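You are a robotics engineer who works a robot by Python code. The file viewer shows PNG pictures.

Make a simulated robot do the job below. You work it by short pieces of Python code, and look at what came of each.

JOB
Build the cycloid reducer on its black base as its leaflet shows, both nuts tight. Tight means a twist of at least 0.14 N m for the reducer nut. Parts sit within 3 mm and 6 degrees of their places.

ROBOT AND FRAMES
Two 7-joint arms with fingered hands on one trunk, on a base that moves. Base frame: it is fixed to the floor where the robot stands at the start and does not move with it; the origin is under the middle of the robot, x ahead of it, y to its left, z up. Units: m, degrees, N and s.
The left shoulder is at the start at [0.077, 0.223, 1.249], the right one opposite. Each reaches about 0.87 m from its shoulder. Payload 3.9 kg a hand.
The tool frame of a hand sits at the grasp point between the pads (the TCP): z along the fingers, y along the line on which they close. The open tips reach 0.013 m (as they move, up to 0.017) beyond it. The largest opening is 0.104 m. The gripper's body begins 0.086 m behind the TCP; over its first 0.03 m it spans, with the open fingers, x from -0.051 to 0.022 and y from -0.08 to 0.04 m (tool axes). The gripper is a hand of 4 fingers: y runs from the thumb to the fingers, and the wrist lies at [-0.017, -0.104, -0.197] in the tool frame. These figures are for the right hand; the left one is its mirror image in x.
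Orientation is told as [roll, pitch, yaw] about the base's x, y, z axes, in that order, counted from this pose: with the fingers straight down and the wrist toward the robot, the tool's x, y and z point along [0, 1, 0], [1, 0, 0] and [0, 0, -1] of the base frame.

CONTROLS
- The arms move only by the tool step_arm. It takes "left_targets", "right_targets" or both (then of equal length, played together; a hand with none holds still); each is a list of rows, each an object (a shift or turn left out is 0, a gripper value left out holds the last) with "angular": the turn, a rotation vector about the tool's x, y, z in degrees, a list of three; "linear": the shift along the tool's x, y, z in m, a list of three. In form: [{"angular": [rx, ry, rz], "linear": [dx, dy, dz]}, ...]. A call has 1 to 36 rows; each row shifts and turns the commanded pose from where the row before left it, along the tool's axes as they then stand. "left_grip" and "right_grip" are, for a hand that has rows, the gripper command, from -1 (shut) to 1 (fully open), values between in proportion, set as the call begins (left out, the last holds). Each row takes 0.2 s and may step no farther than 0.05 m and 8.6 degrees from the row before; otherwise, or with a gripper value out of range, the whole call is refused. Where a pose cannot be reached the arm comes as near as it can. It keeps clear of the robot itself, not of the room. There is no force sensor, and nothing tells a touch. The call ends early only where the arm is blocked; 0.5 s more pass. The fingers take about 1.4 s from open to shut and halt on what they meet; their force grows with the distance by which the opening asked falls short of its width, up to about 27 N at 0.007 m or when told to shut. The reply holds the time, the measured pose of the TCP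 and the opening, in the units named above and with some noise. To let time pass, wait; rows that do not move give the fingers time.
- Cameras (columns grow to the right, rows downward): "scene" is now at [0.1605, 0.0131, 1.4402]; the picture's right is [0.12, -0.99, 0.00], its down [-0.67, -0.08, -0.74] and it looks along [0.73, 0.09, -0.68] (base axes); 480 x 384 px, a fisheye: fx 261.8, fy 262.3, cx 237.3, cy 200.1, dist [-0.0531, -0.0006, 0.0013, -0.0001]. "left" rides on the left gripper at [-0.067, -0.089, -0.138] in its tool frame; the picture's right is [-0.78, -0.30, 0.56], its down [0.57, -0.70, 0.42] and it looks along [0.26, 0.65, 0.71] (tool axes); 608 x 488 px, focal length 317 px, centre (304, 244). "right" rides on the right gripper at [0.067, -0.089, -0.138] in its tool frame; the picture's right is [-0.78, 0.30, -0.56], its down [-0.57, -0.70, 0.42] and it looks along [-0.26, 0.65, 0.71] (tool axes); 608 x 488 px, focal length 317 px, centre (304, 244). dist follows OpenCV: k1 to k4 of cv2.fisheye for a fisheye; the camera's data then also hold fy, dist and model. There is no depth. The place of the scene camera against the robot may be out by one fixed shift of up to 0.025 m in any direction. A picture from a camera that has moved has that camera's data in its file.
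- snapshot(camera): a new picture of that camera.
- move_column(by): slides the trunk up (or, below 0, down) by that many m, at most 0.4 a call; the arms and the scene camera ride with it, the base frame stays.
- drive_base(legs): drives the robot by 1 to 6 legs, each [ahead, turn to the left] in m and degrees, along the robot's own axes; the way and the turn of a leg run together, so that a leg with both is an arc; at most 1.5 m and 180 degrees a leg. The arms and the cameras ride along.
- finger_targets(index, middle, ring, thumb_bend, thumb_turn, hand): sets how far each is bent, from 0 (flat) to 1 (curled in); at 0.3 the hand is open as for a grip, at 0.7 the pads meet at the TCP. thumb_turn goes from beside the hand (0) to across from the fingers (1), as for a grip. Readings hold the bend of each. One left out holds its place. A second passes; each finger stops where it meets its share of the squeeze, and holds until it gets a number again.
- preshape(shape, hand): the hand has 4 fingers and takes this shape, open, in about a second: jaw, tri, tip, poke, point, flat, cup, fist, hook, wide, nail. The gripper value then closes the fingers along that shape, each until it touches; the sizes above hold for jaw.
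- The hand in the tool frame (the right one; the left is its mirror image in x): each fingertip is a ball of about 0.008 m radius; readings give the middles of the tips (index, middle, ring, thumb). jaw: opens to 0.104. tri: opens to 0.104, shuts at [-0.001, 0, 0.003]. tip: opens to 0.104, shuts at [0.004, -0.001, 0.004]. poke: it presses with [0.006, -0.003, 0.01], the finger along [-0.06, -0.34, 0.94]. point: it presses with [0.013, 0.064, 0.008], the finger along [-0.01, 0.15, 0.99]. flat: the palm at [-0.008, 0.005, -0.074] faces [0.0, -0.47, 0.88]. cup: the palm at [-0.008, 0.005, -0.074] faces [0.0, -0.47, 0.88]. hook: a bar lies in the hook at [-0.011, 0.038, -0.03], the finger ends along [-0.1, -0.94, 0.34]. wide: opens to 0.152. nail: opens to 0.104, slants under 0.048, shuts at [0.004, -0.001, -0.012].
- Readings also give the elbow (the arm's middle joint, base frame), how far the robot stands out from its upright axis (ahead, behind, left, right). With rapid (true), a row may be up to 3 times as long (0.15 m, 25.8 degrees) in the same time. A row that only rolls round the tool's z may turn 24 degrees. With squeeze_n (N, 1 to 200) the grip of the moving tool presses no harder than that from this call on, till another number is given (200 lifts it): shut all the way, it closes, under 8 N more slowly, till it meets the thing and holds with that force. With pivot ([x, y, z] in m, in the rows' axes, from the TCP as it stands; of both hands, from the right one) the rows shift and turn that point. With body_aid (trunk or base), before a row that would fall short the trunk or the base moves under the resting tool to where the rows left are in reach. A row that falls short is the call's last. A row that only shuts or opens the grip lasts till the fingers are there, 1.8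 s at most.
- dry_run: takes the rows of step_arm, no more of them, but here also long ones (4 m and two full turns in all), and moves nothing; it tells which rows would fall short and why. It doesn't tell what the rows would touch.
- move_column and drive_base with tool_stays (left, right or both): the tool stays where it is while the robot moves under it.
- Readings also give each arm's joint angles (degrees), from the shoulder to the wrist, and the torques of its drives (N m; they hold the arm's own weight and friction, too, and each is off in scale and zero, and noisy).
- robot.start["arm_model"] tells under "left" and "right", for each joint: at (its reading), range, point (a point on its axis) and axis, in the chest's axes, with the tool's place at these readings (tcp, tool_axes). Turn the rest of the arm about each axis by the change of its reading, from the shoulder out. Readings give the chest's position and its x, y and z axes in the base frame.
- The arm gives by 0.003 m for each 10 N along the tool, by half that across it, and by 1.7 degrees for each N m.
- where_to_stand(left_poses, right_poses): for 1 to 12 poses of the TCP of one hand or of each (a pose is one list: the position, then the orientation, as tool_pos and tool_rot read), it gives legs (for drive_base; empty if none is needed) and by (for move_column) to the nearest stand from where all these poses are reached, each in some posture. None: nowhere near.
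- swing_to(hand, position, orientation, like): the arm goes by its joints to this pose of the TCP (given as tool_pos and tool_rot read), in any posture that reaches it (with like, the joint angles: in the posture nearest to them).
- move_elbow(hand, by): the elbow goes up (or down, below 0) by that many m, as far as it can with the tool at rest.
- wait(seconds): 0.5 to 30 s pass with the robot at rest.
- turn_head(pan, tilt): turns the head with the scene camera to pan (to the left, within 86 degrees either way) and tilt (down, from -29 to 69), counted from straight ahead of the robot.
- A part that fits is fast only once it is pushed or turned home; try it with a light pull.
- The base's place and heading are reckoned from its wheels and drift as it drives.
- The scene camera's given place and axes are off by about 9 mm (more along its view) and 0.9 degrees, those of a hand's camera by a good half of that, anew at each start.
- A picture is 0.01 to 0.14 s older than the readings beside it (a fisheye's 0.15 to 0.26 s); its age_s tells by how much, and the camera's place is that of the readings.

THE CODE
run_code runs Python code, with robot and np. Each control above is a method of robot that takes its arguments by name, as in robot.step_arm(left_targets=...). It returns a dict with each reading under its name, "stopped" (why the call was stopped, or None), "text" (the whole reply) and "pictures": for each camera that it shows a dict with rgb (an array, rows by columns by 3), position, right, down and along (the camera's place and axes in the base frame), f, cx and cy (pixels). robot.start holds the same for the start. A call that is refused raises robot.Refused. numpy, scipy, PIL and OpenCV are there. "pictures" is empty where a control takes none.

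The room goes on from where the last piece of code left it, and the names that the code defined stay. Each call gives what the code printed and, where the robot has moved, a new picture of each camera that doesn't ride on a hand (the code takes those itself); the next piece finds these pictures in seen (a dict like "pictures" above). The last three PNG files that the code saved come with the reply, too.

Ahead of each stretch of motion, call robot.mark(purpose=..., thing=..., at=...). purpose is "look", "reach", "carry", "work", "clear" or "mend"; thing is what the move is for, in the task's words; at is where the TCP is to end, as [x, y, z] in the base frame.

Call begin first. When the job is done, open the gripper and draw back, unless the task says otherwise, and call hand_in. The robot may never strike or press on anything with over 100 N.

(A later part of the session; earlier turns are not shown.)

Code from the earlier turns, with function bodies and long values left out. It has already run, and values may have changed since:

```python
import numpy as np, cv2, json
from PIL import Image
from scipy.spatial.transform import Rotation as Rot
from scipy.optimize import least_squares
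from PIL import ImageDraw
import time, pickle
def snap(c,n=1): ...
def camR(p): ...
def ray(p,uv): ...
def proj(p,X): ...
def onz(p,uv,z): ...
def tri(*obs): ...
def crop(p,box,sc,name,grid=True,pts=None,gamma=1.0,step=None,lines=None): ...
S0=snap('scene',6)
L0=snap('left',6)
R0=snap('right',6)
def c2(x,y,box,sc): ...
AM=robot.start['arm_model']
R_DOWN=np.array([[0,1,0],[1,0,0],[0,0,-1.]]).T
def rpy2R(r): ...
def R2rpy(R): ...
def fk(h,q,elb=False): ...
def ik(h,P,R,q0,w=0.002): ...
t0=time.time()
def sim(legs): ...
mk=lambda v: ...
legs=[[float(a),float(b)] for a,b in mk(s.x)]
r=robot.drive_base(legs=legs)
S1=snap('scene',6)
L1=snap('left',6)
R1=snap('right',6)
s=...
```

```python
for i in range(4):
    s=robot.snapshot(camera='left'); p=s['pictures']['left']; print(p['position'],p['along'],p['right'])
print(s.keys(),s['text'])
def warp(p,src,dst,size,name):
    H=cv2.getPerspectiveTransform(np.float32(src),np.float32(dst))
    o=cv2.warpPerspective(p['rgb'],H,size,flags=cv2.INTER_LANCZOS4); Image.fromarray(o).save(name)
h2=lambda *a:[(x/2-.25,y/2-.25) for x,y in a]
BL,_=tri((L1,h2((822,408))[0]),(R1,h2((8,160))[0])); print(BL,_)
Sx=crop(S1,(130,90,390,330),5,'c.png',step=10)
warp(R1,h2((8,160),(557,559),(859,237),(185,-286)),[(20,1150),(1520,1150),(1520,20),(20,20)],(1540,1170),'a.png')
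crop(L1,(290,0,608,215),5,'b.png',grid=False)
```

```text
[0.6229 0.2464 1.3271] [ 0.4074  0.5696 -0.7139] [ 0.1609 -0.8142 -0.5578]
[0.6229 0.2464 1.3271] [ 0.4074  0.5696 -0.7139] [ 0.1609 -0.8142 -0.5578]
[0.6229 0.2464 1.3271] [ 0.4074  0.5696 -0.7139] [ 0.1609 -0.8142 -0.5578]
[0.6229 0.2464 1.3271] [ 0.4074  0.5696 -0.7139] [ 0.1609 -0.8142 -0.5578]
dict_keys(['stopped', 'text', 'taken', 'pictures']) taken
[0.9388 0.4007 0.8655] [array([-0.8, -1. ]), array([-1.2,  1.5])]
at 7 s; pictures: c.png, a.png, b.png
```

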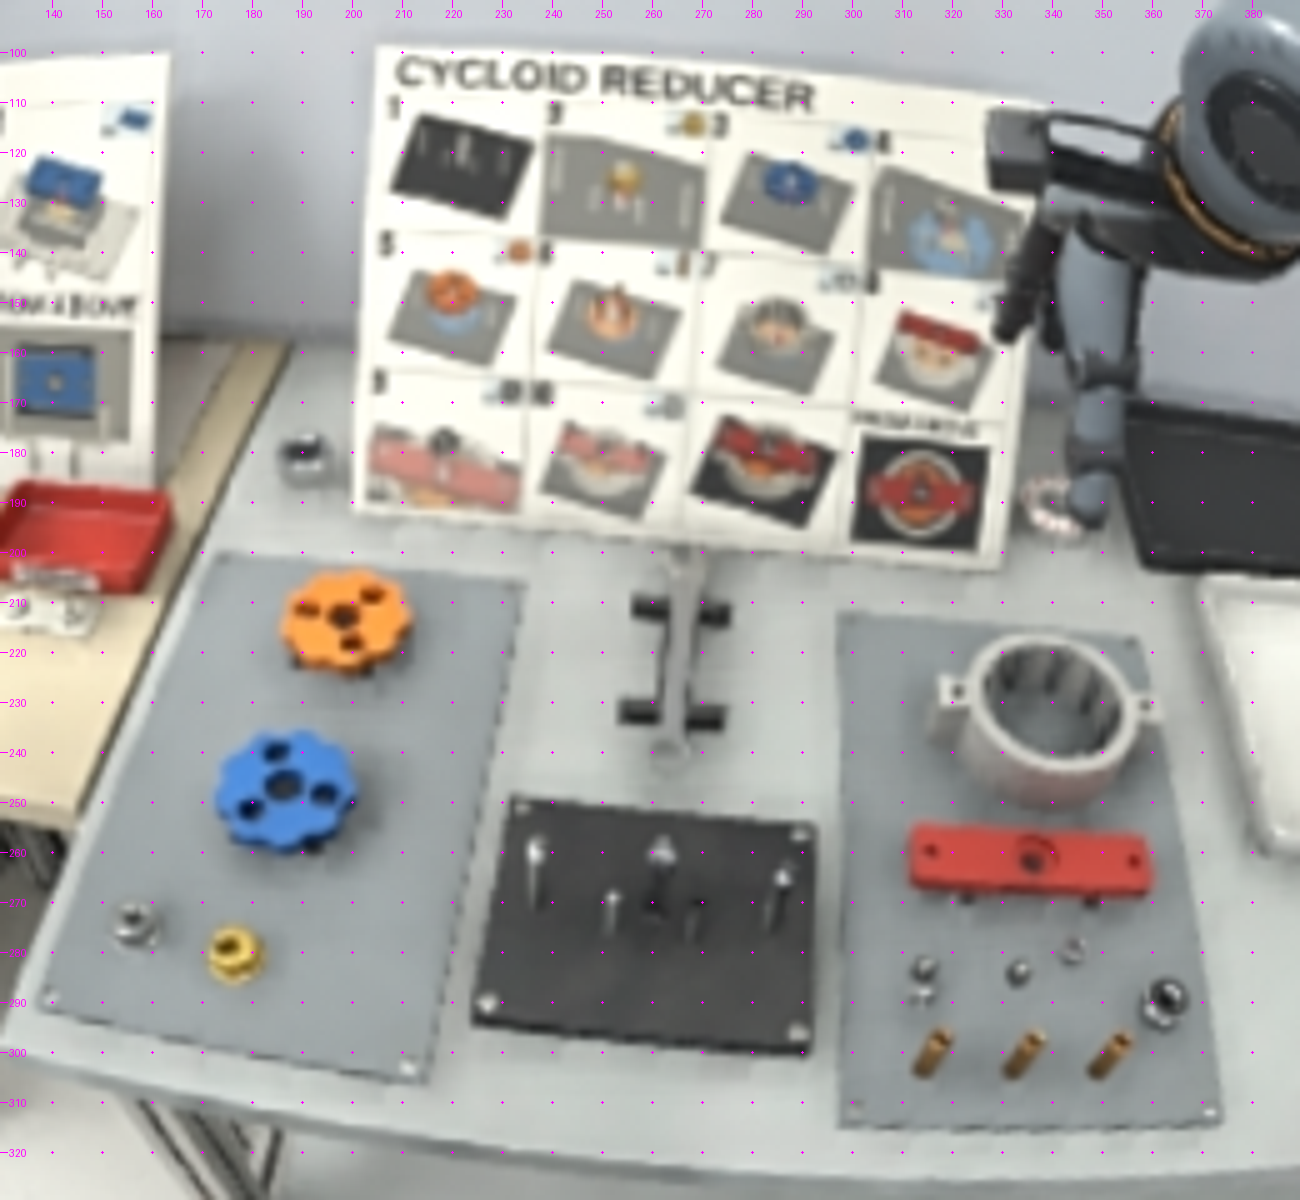

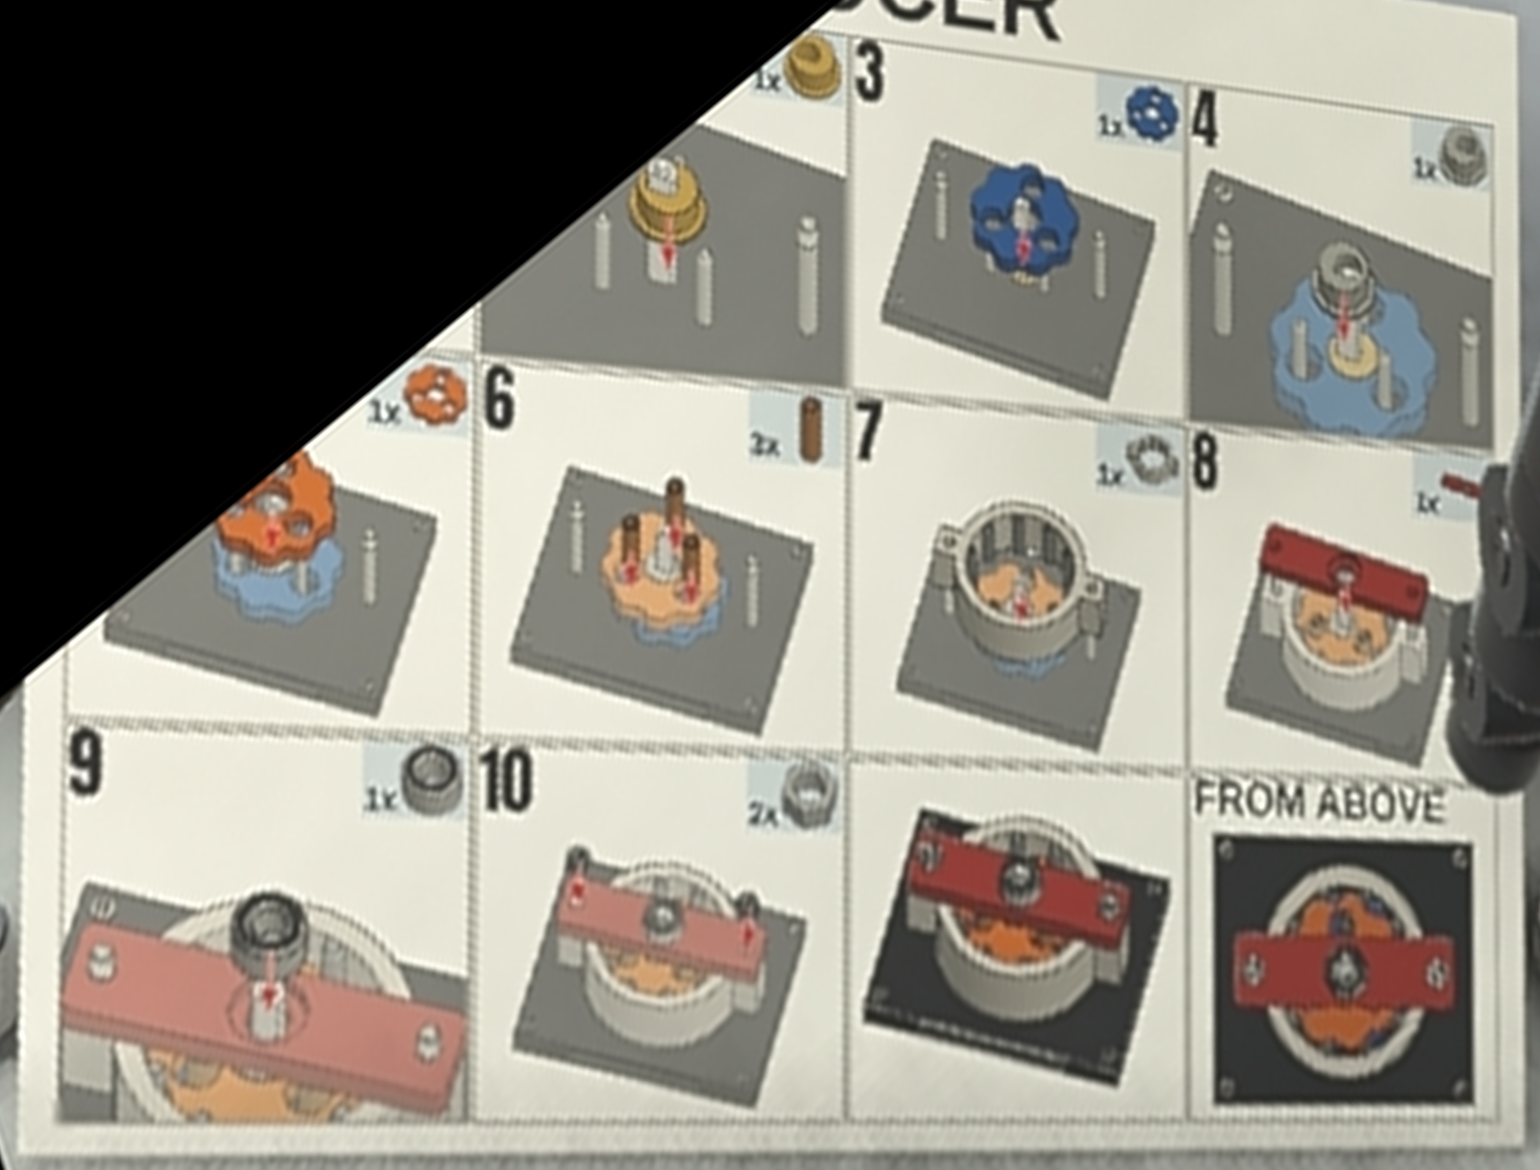

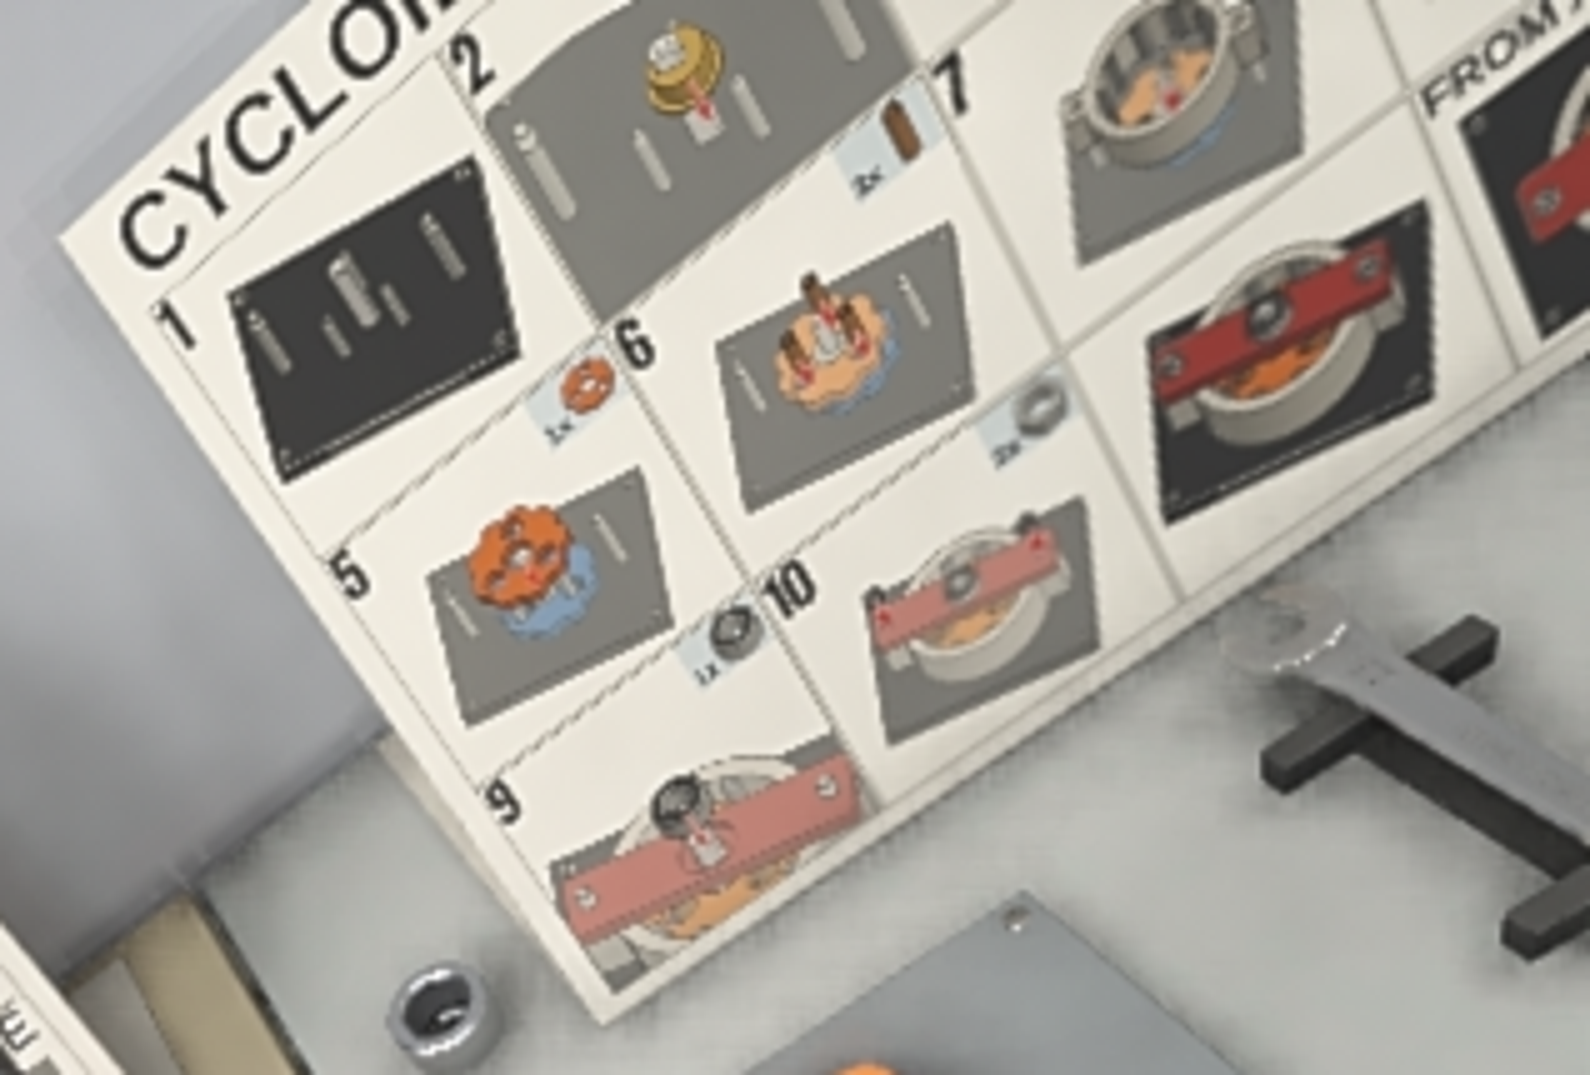

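```python
MT={'left':np.array([-0.067,-0.089,-0.138]),'right':np.array([0.067,-0.089,-0.138])}
MR={'left':R_DOWN.T@camR(L0),'right':None}
Mx=np.diag([-1,1,1.]); MR['right']=Mx@MR['left']@Mx
print(MR['right'].T, (rpy2R([-.05,.05,0]).T@camR(R0)).T)
def toolof(p):
    h=p['cam']; R=camR(p)@MR[h].T; return p['position']-R@MT[h],R
for p in (L0,R0,L1,R1): P,R=toolof(p); print(P,R2rpy(R))
sb=(130,90)
fs={'baseFL':((487,1003),.872),'baseFR':((799,1032),.872),'baseBL':((523,807),.872),'baseBR':((800,834),.872),'shaft':((662,850),.928),'gold':((234,948),.874),'silver':((134,918),.874),
'blue':((284,786),.885),'orange':((345,615),.885),'mLFL':((50,998),.862),'mLFR':((408,1068),.862),'mRFL':((856,1111),.862),'mRFR':((1211,1112),.862),'ring':((1052,702),.895),'bridge':((1036,857),.88),'sl1':((941,1037),.894),'sl3':((1124,1040),.894),'nut1':((922,992),.865),'nut2':((1074,950),.865),'bear':((1166,995),.87)}
Wp={k:onz(S1,c2(*uv,sb,5),z) for k,(uv,z) in fs.items()}
d=Wp['baseFL']-Wp['baseFR']+Wp['baseBL']-Wp['baseBR']; print('hd',np.degrees(np.arctan2(d[1],d[0]))-90)
HD=31.5; BO=np.array([0.8187,0.0709,0.]); RB=Rot.from_euler('z',HD,degrees=True).as_matrix()
toB=lambda X:(np.asarray(X)-BO)@RB
toW=lambda X:np.asarray(X)@RB.T+BO
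for k in Wp: print(k,toB(Wp[k]))
print('gold L1',toB(onz(L1,h2((1168,784))[0],.874)),'silver',toB(onz(L1,h2((1056,819))[0],.874)),'blue',toB(onz(L1,h2((1039,618))[0],.885)))
print('robot',toB([0.392,-0.1934,0]),'L',toB(toolof(L1)[0]),'R',toB(toolof(R1)[0]))
crop(L1,(480,270,608,440),8,'a.png')
```

```text
[[-0.776   0.2955 -0.5573]
 [-0.5725 -0.7008  0.4256]
 [-0.2647  0.6493  0.713 ]] [[-0.7769  0.2961 -0.5557]
 [-0.572  -0.7008  0.4263]
 [-0.2632  0.649   0.7138]]
[0.5179 0.3156 1.1907] [0. 0. 0.]
[ 0.5897 -0.1493  1.1216] [0.0532 0.0801 0.0222]
[0.6623 0.3505 1.189 ] [ 0.0861  0.1175 32.1185]
[ 0.9704 -0.0066  1.1206] [ 0.0154  0.0864 32.1352]
hd 31.108493889191053
baseFL [-0.0496  0.0769  0.872 ]
baseFR [-0.0502 -0.0751  0.872 ]
baseBL [0.0715 0.0759 0.872 ]
baseBR [ 0.07   -0.0737  0.872 ]
shaft [0.0135 0.001  0.928 ]
gold [-0.0406  0.2074  0.874 ]
silver [-0.0336  0.2651  0.874 ]
blue [0.0571 0.2035 0.885 ]
orange [0.1883 0.2    0.885 ]
mLFL [-0.0848  0.3009  0.862 ]
mLFR [-0.0863  0.1101  0.862 ]
mRFL [-0.0875 -0.106   0.862 ]
mRFR [-0.0898 -0.2987  0.862 ]
ring [ 0.1585 -0.2224  0.895 ]
bridge [ 0.058  -0.2045  0.88  ]
sl1 [-0.0608 -0.1408  0.894 ]
sl3 [-0.0618 -0.2369  0.894 ]
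nut1 [-0.02   -0.1397  0.865 ]
nut2 [ 0.0082 -0.2267  0.865 ]
bear [-0.0226 -0.2763  0.87  ]
gold L1 [-0.0559  0.2032  0.874 ] silver [-0.0508  0.2581  0.874 ] blue [0.0388 0.1992 0.885 ]
robot [-0.5019 -0.0024  0.    ] L [0.0127 0.3201 1.189 ] R [ 0.0889 -0.1453  1.1206]
at 7 s; pictures: a.png
```

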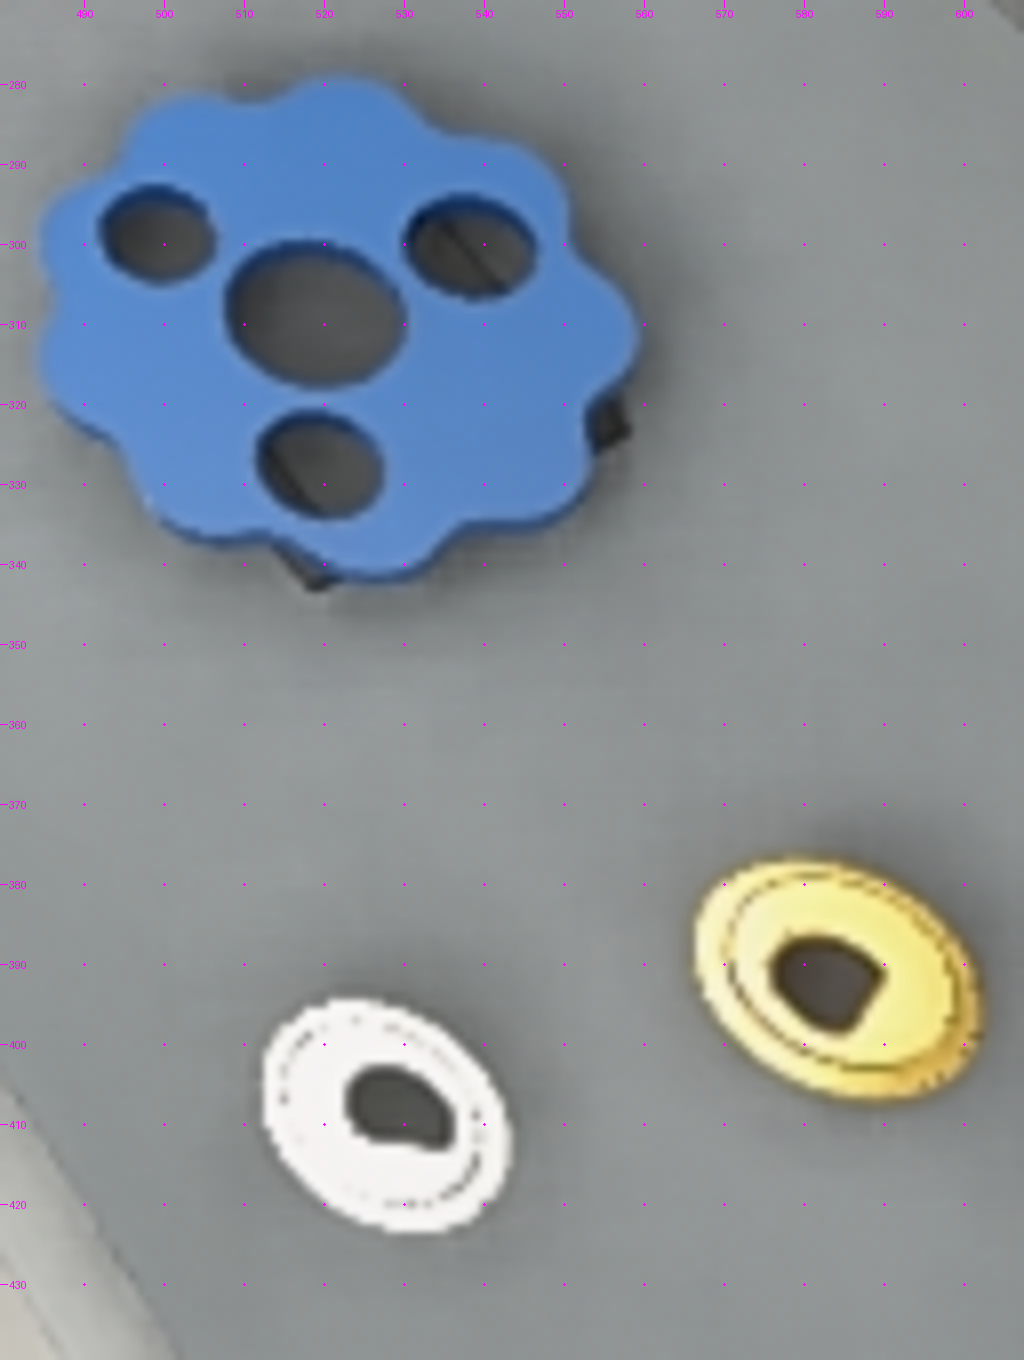

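```python
from scipy.spatial.transform import Slerp
from scipy.interpolate import PchipInterpolator
def Rz(a): return Rot.from_euler('z',a,degrees=True).as_matrix()
CAL={'left':np.zeros(6),'right':np.zeros(6),'scene':np.zeros(6)}
def cal(p,c=None):
    """picture with corrected camera pose, in the bench frame"""
    c=CAL[p['cam']] if c is None else c
    R=camR(p); q=dict(p); q['position']=toB(p['position']+R@c[:3]); R2=RB.T@R@Rot.from_rotvec(c[3:6]).as_matrix()
    q['right'],q['down'],q['along']=R2.T; return q
def ortho(q,ctr,z,half,ppm,name=None,gamma=1.,grid=0.01,curves=None):
    n=int(2*half*ppm*1000); a=(np.arange(n)-(n-1)/2)/(ppm*1000)
    X=np.stack([ctr[0]-a[:,None]+0*a[None,:],ctr[1]-a[None,:]+0*a[:,None],np.full((n,n),z)],-1).reshape(-1,3)
    uv=proj(q,X).reshape(n,n,2).astype(np.float32)
    o=cv2.remap(q['rgb'],uv[...,0],uv[...,1],cv2.INTER_CUBIC)
    if gamma!=1:o=(255*(o/255.)**gamma).astype(np.uint8)
    im=Image.fromarray(o); d=ImageDraw.Draw(im)
    px=lambda x,y:((ctr[1]-y)*ppm*1000+(n-1)/2,(ctr[0]-x)*ppm*1000+(n-1)/2)
    if grid:
        xs=np.arange(np.ceil((ctr[0]-half)/grid),np.floor((ctr[0]+half)/grid)+1)*grid; ys=np.arange(np.ceil((ctr[1]-half)/grid),np.floor((ctr[1]+half)/grid)+1)*grid
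        for x in xs:
            d.text((2,px(x,0)[1]-5),'%d'%round(x*1000),fill=(255,0,255))
            for y in ys:
                u,v=px(x,y); d.line([(u-2,v),(u+2,v)],fill=(255,0,255));d.line([(u,v-2),(u,v+2)],fill=(255,0,255))
        for y in ys: d.text((px(0,y)[0]-8,2),'%d'%round(y*1000),fill=(255,0,255))
    if curves is not None:
        for C in curves:
            for X in C: u,v=px(X[0],X[1]); d.ellipse([u-1,v-1,u+1,v+1],fill=(0,255,0))
    if name: im.save(name)
    return im
def side(ims,name):
    W=sum(i.width for i in ims);H=max(i.height for i in ims);o=Image.new('RGB',(W,H));x=0
    for i in ims:o.paste(i,(x,0));x+=i.width
    o.save(name)
def pose(h):
    p=dict(robot.snapshot(camera=h)['pictures'][h]);p['cam']=h
    return poseof(p)
def poseof(p):
    P,R=toolof(p); return toB(P),RB.T@R
def ori(o): 
    o=np.asarray(o,float)
    return o if o.ndim==2 else (rpy2R(o) if o.ndim==1 else rpy2R([0,0,float(o)]))
def plan(P0,R0,wps,v=0.035,w=7.5,n=None,ease=True):
    """smooth rows through waypoints [(pos,ori)] in the bench frame"""
    Ps=[P0]+[np.asarray(a,float) for a,b in wps]; Rs=[R0]+[ori(b) for a,b in wps]
    seg=[max(np.linalg.norm(Ps[i+1]-Ps[i])/v,np.degrees(Rot.from_matrix(Rs[i+1]@Rs[i].T).magnitude())/w,1e-3) for i in range(len(wps))]
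    T=np.r_[0,np.cumsum(seg)]; f=PchipInterpolator(T,np.array(Ps)) ; sl=Slerp(T,Rot.from_matrix(np.array(Rs)))
    N=n or max(1,int(np.ceil(T[-1]+(1 if ease and T[-1]>2 else 0))))
    while True:
        wt=np.ones(N)
        if ease and N>=4: wt[0]=wt[-1]=.5
        ts=np.clip(np.cumsum(wt)/wt.sum()*T[-1],0,T[-1]); rows=[];P,R=P0,R0;ok=True
        for t in ts:
            Pn=f(t);Rn=sl(t).as_matrix(); li=R.T@(Pn-P); an=np.degrees(Rot.from_matrix(R.T@Rn).as_rotvec())
            if np.linalg.norm(li)>0.0495 or (np.linalg.norm(an)>8.5 and not (np.linalg.norm(an[:2])<1e-6 and abs(an[2])<23.9 and np.linalg.norm(li)<1e-9)): ok=False
            rows.append({'linear':[float(x) for x in li],'angular':[float(x) for x in an]});P,R=Pn,Rn
        if ok: return rows
        N+=1
ST={}; LOG=[]
def show(r,hs):
    for h in hs:
        P,R=pose(h); LOG.append((h,toW(P),RB@R,r[h+'_tool_pos'],r[h+'_tool_rot']))
        print(h,'at',P*1000,'rpy',R2rpy(R).round(2),'w',r[h+'_width'],'q',r[h+'_joint angles'])
    if r['stopped']: print('STOPPED',r['stopped'])
    ST.update({k:v for k,v in r.items() if k!='pictures'})
def go(left=None,right=None,lg=None,rg=None,sq=None,dry=False,pad=0,**kw):
    W={h:w for h,w in (('left',left),('right',right)) if w is not None}
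    st={h:pose(h) for h in W}
    rows={h:plan(*st[h],W[h],**kw) for h in W}
    N=max(len(x) for x in rows.values()); kw['n']=N
    rows={h:plan(*st[h],W[h],**kw)+[{'linear':[0,0,0]}]*pad for h in W}
    a={h+'_targets':rows[h] for h in W}
    if dry: r=robot.dry_run(**a); print(N,r['text']); return r
    if lg is not None:a['left_grip']=lg
    if rg is not None:a['right_grip']=rg
    if sq is not None:a['squeeze_n']=sq
    r=robot.step_arm(**a); show(r,W); return r
def mark(pu,th,at): robot.mark(purpose=pu,thing=th,at=[float(x) for x in toW(at)])
def simcam(h,P,o):
    R=ori(o); C=R@MR[h]; return {'position':np.asarray(P)+R@MT[h],'right':C[:,0],'down':C[:,1],'along':C[:,2],'f':316.6,'cx':304.,'cy':244.}
side([ortho(cal(L1),(-0.053,0.23),0.874,0.05,8),ortho(cal(L1),(0.039,0.2),0.885,0.05,8)],'a.png')
pts=np.array([[0,0,.928],[0,0,.872],[-.06,.076,.872],[-.06,-.076,.872],[.06,.076,.872],[.06,-.076,.872],[-.056,.203,.874],[-.05,.258,.874],[.04,.2,.885],[-.07,-.14,.89],[-.07,-.237,.89],[.05,-.2,.88]])
for h,P,y in [('left',(-.056,.19,1.0),-30),('left',(-.056,.2,.98),0),('right',(0,-.16,.98),45),('right',(-.02,-.17,.99),30)]:
    print(h,P,y,proj(simcam(h,P,y),pts).round(0).tolist())
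go(left=[((-.056,.19,1.0),-30)],right=[((0,-.16,.98),45)],dry=True);
```

```text
left (-0.056, 0.19, 1.0) -30 [[419.0, 117.0], [435.0, 156.0], [457.0, 237.0], [537.0, 96.0], [353.0, 205.0], [419.0, 96.0], [379.0, 364.0], [340.0, 418.0], [300.0, 304.0], [583.0, 21.0], [631.0, -64.0], [476.0, 6.0]]
left (-0.056, 0.2, 0.98) 0 [[575.0, 86.0], [571.0, 145.0], [533.0, 262.0], [799.0, 109.0], [434.0, 167.0], [603.0, 46.0], [374.0, 347.0], [317.0, 372.0], [328.0, 252.0], [1026.0, -11.0], [1399.0, -224.0], [811.0, -100.0]]
right (0, -0.16, 0.98) 45 [[202.0, 136.0], [182.0, 176.0], [93.0, 99.0], [125.0, 258.0], [220.0, 121.0], [262.0, 244.0], [77.0, -1.0], [77.0, -35.0], [180.0, 25.0], [131.0, 342.0], [165.0, 518.0], [301.0, 373.0]]
right (-0.02, -0.17, 0.99) 30 [[164.0, 130.0], [149.0, 172.0], [31.0, 106.0], [119.0, 268.0], [171.0, 104.0], [243.0, 224.0], [-30.0, -17.0], [-47.0, -63.0], [97.0, -2.0], [152.0, 345.0], [224.0, 477.0], [305.0, 334.0]]
8 right hand would fall short: row 7 (row 7: joint 7 at its end (1 is at the shoulder); short by 0.02 m and 5.0 degrees; another posture of the arm reaches the last pose; with body_aid the robot looks for a place from which the rows are in reach)
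left fingertips at the last pose, as now bent (base frame): [[0.732, 0.193, 0.998], [0.732, 0.216, 0.997], [0.731, 0.24, 1.001], [0.612, 0.202, 1.0]]
right fingertips at the last pose, as now bent (base frame): [[0.905, -0.005, 0.979], [0.927, -0.009, 0.978], [0.951, -0.015, 0.982], [0.889, -0.123, 0.981]]
at 7 s; pictures: scene, a.png
```

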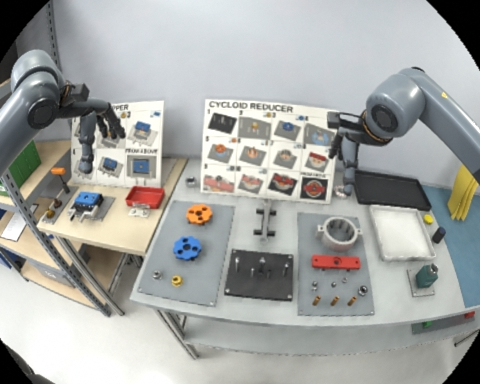

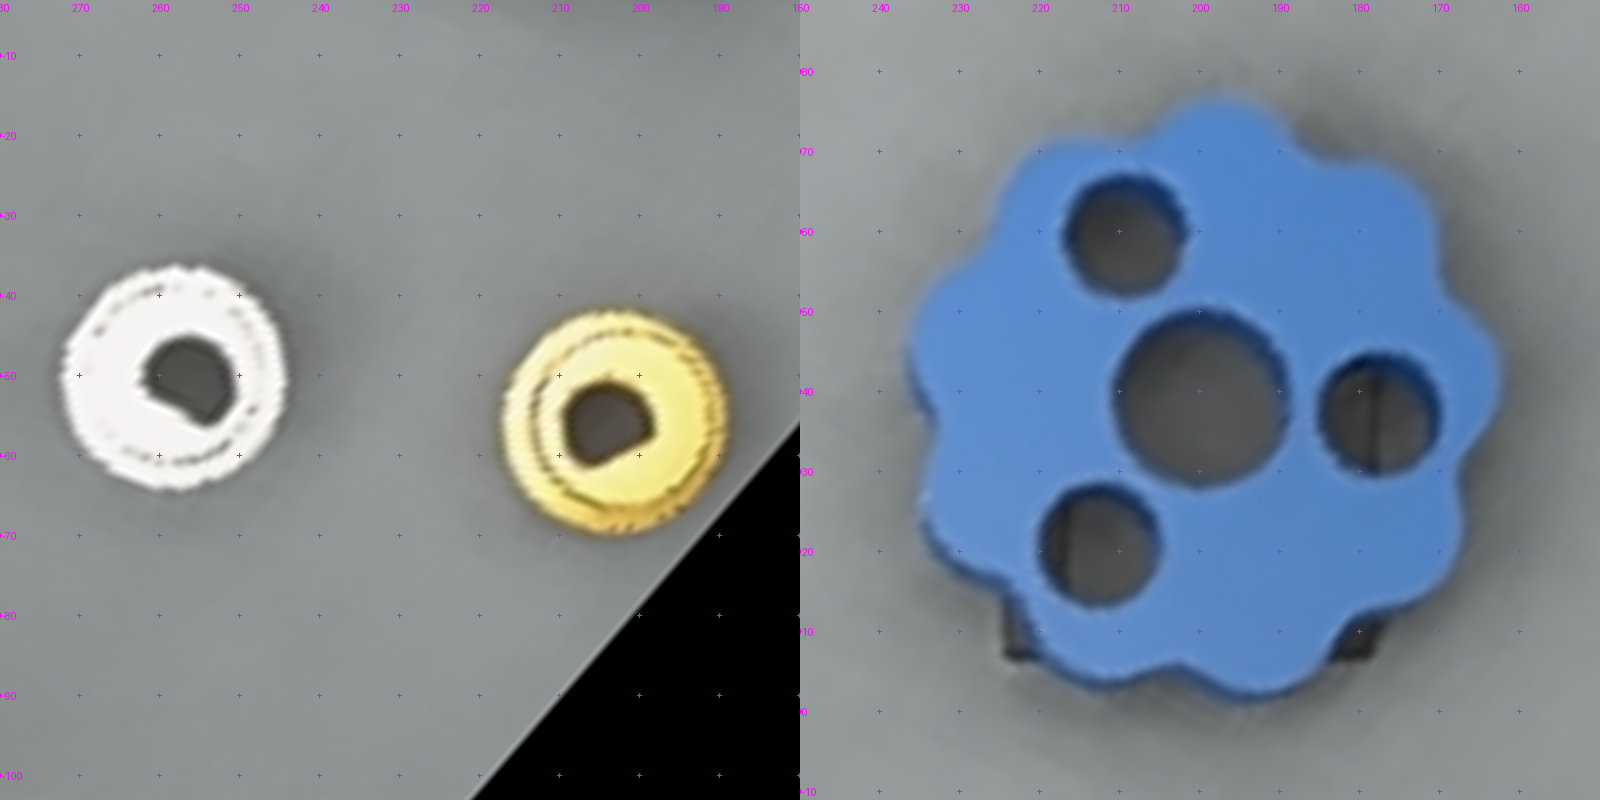

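```python
mark('reach','gold cam',(-.056,.19,.99))
r=go(left=[((-.056,.19,.99),-25)],right=[((-.01,-.165,.985),30)],lg=0.1,rg=0.3)
r=robot.preshape(shape='tri',hand='left'); print(r['left_fingertips'],r['left_width'],r['left_bend'])
L2=snap('left',6);R2=snap('right',6);S2=snap('scene',4)
Image.fromarray(L2['rgb']).resize((1216,976),Image.BICUBIC).save('a.png');Image.fromarray(R2['rgb']).resize((1216,976),Image.BICUBIC).save('b.png')
```

```text
left at [-54.3649 188.4911 991.119 ] rpy [  0.05  -0.1  -24.99] w 0.056 q [2.9, 63.8, -20.1, 143.7, 41.6, -69.8, 32.9]
right at [ -10.424  -165.5912  986.7493] rpy [-0.16  0.02 30.03] w 0.0708 q [39.9, 83.0, -46.5, 118.6, -108.0, 47.7, -159.9]
[[-0.012, 0.0566, 0.0029], [0.0118, 0.0583, 0.0033], [0.03, -0.0077, -0.0486], [-0.0004, -0.0601, 0.0014]] 0.0942 [0.33, 0.31, 0.92, 0.35, 0.98]
at 13 s; pictures: scene, a.png, b.png
```

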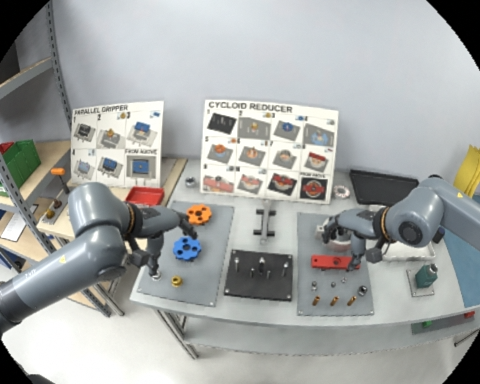

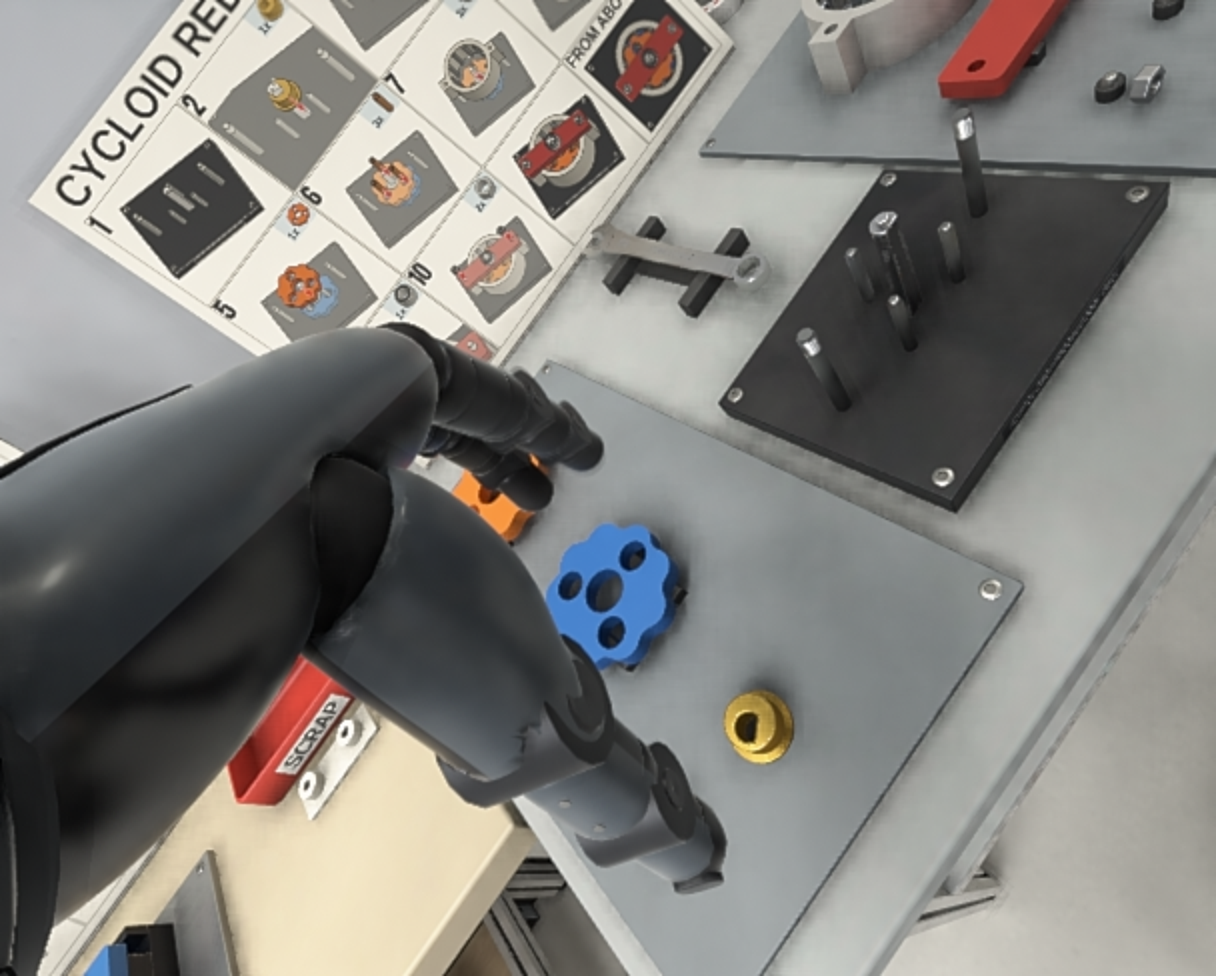

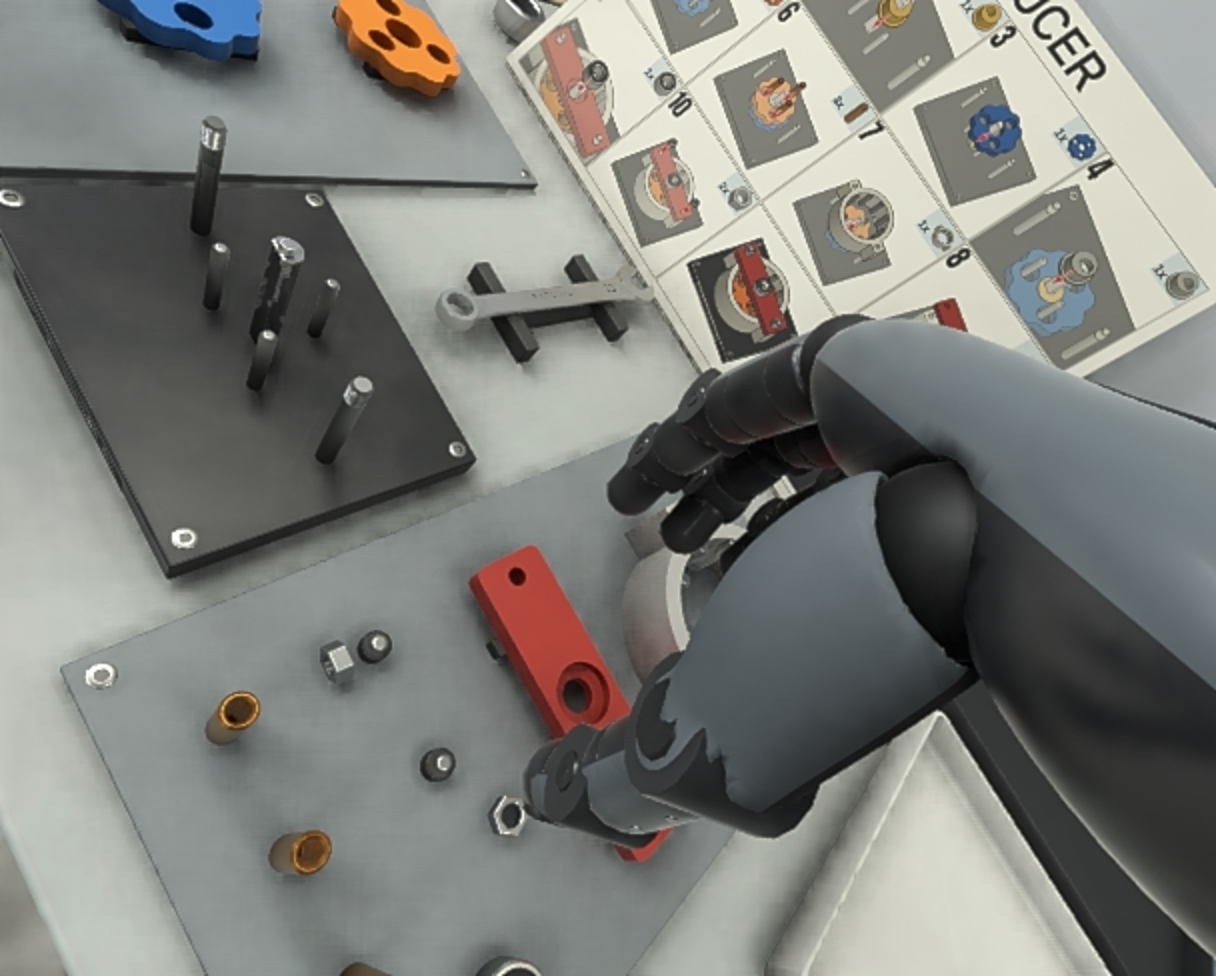

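```python
crop(L2,(340,40,608,320),5,'a.png',gamma=.75,step=10)
crop(R2,(0,40,290,360),5,'b.png',gamma=.75,step=10)
side([crop(L2,(415,90,495,185),10,None,gamma=.6),crop(R2,(95,105,180,200),10,None,gamma=.6)],'c.png')
```

```text
at 13 s; pictures: a.png, b.png, c.png
```

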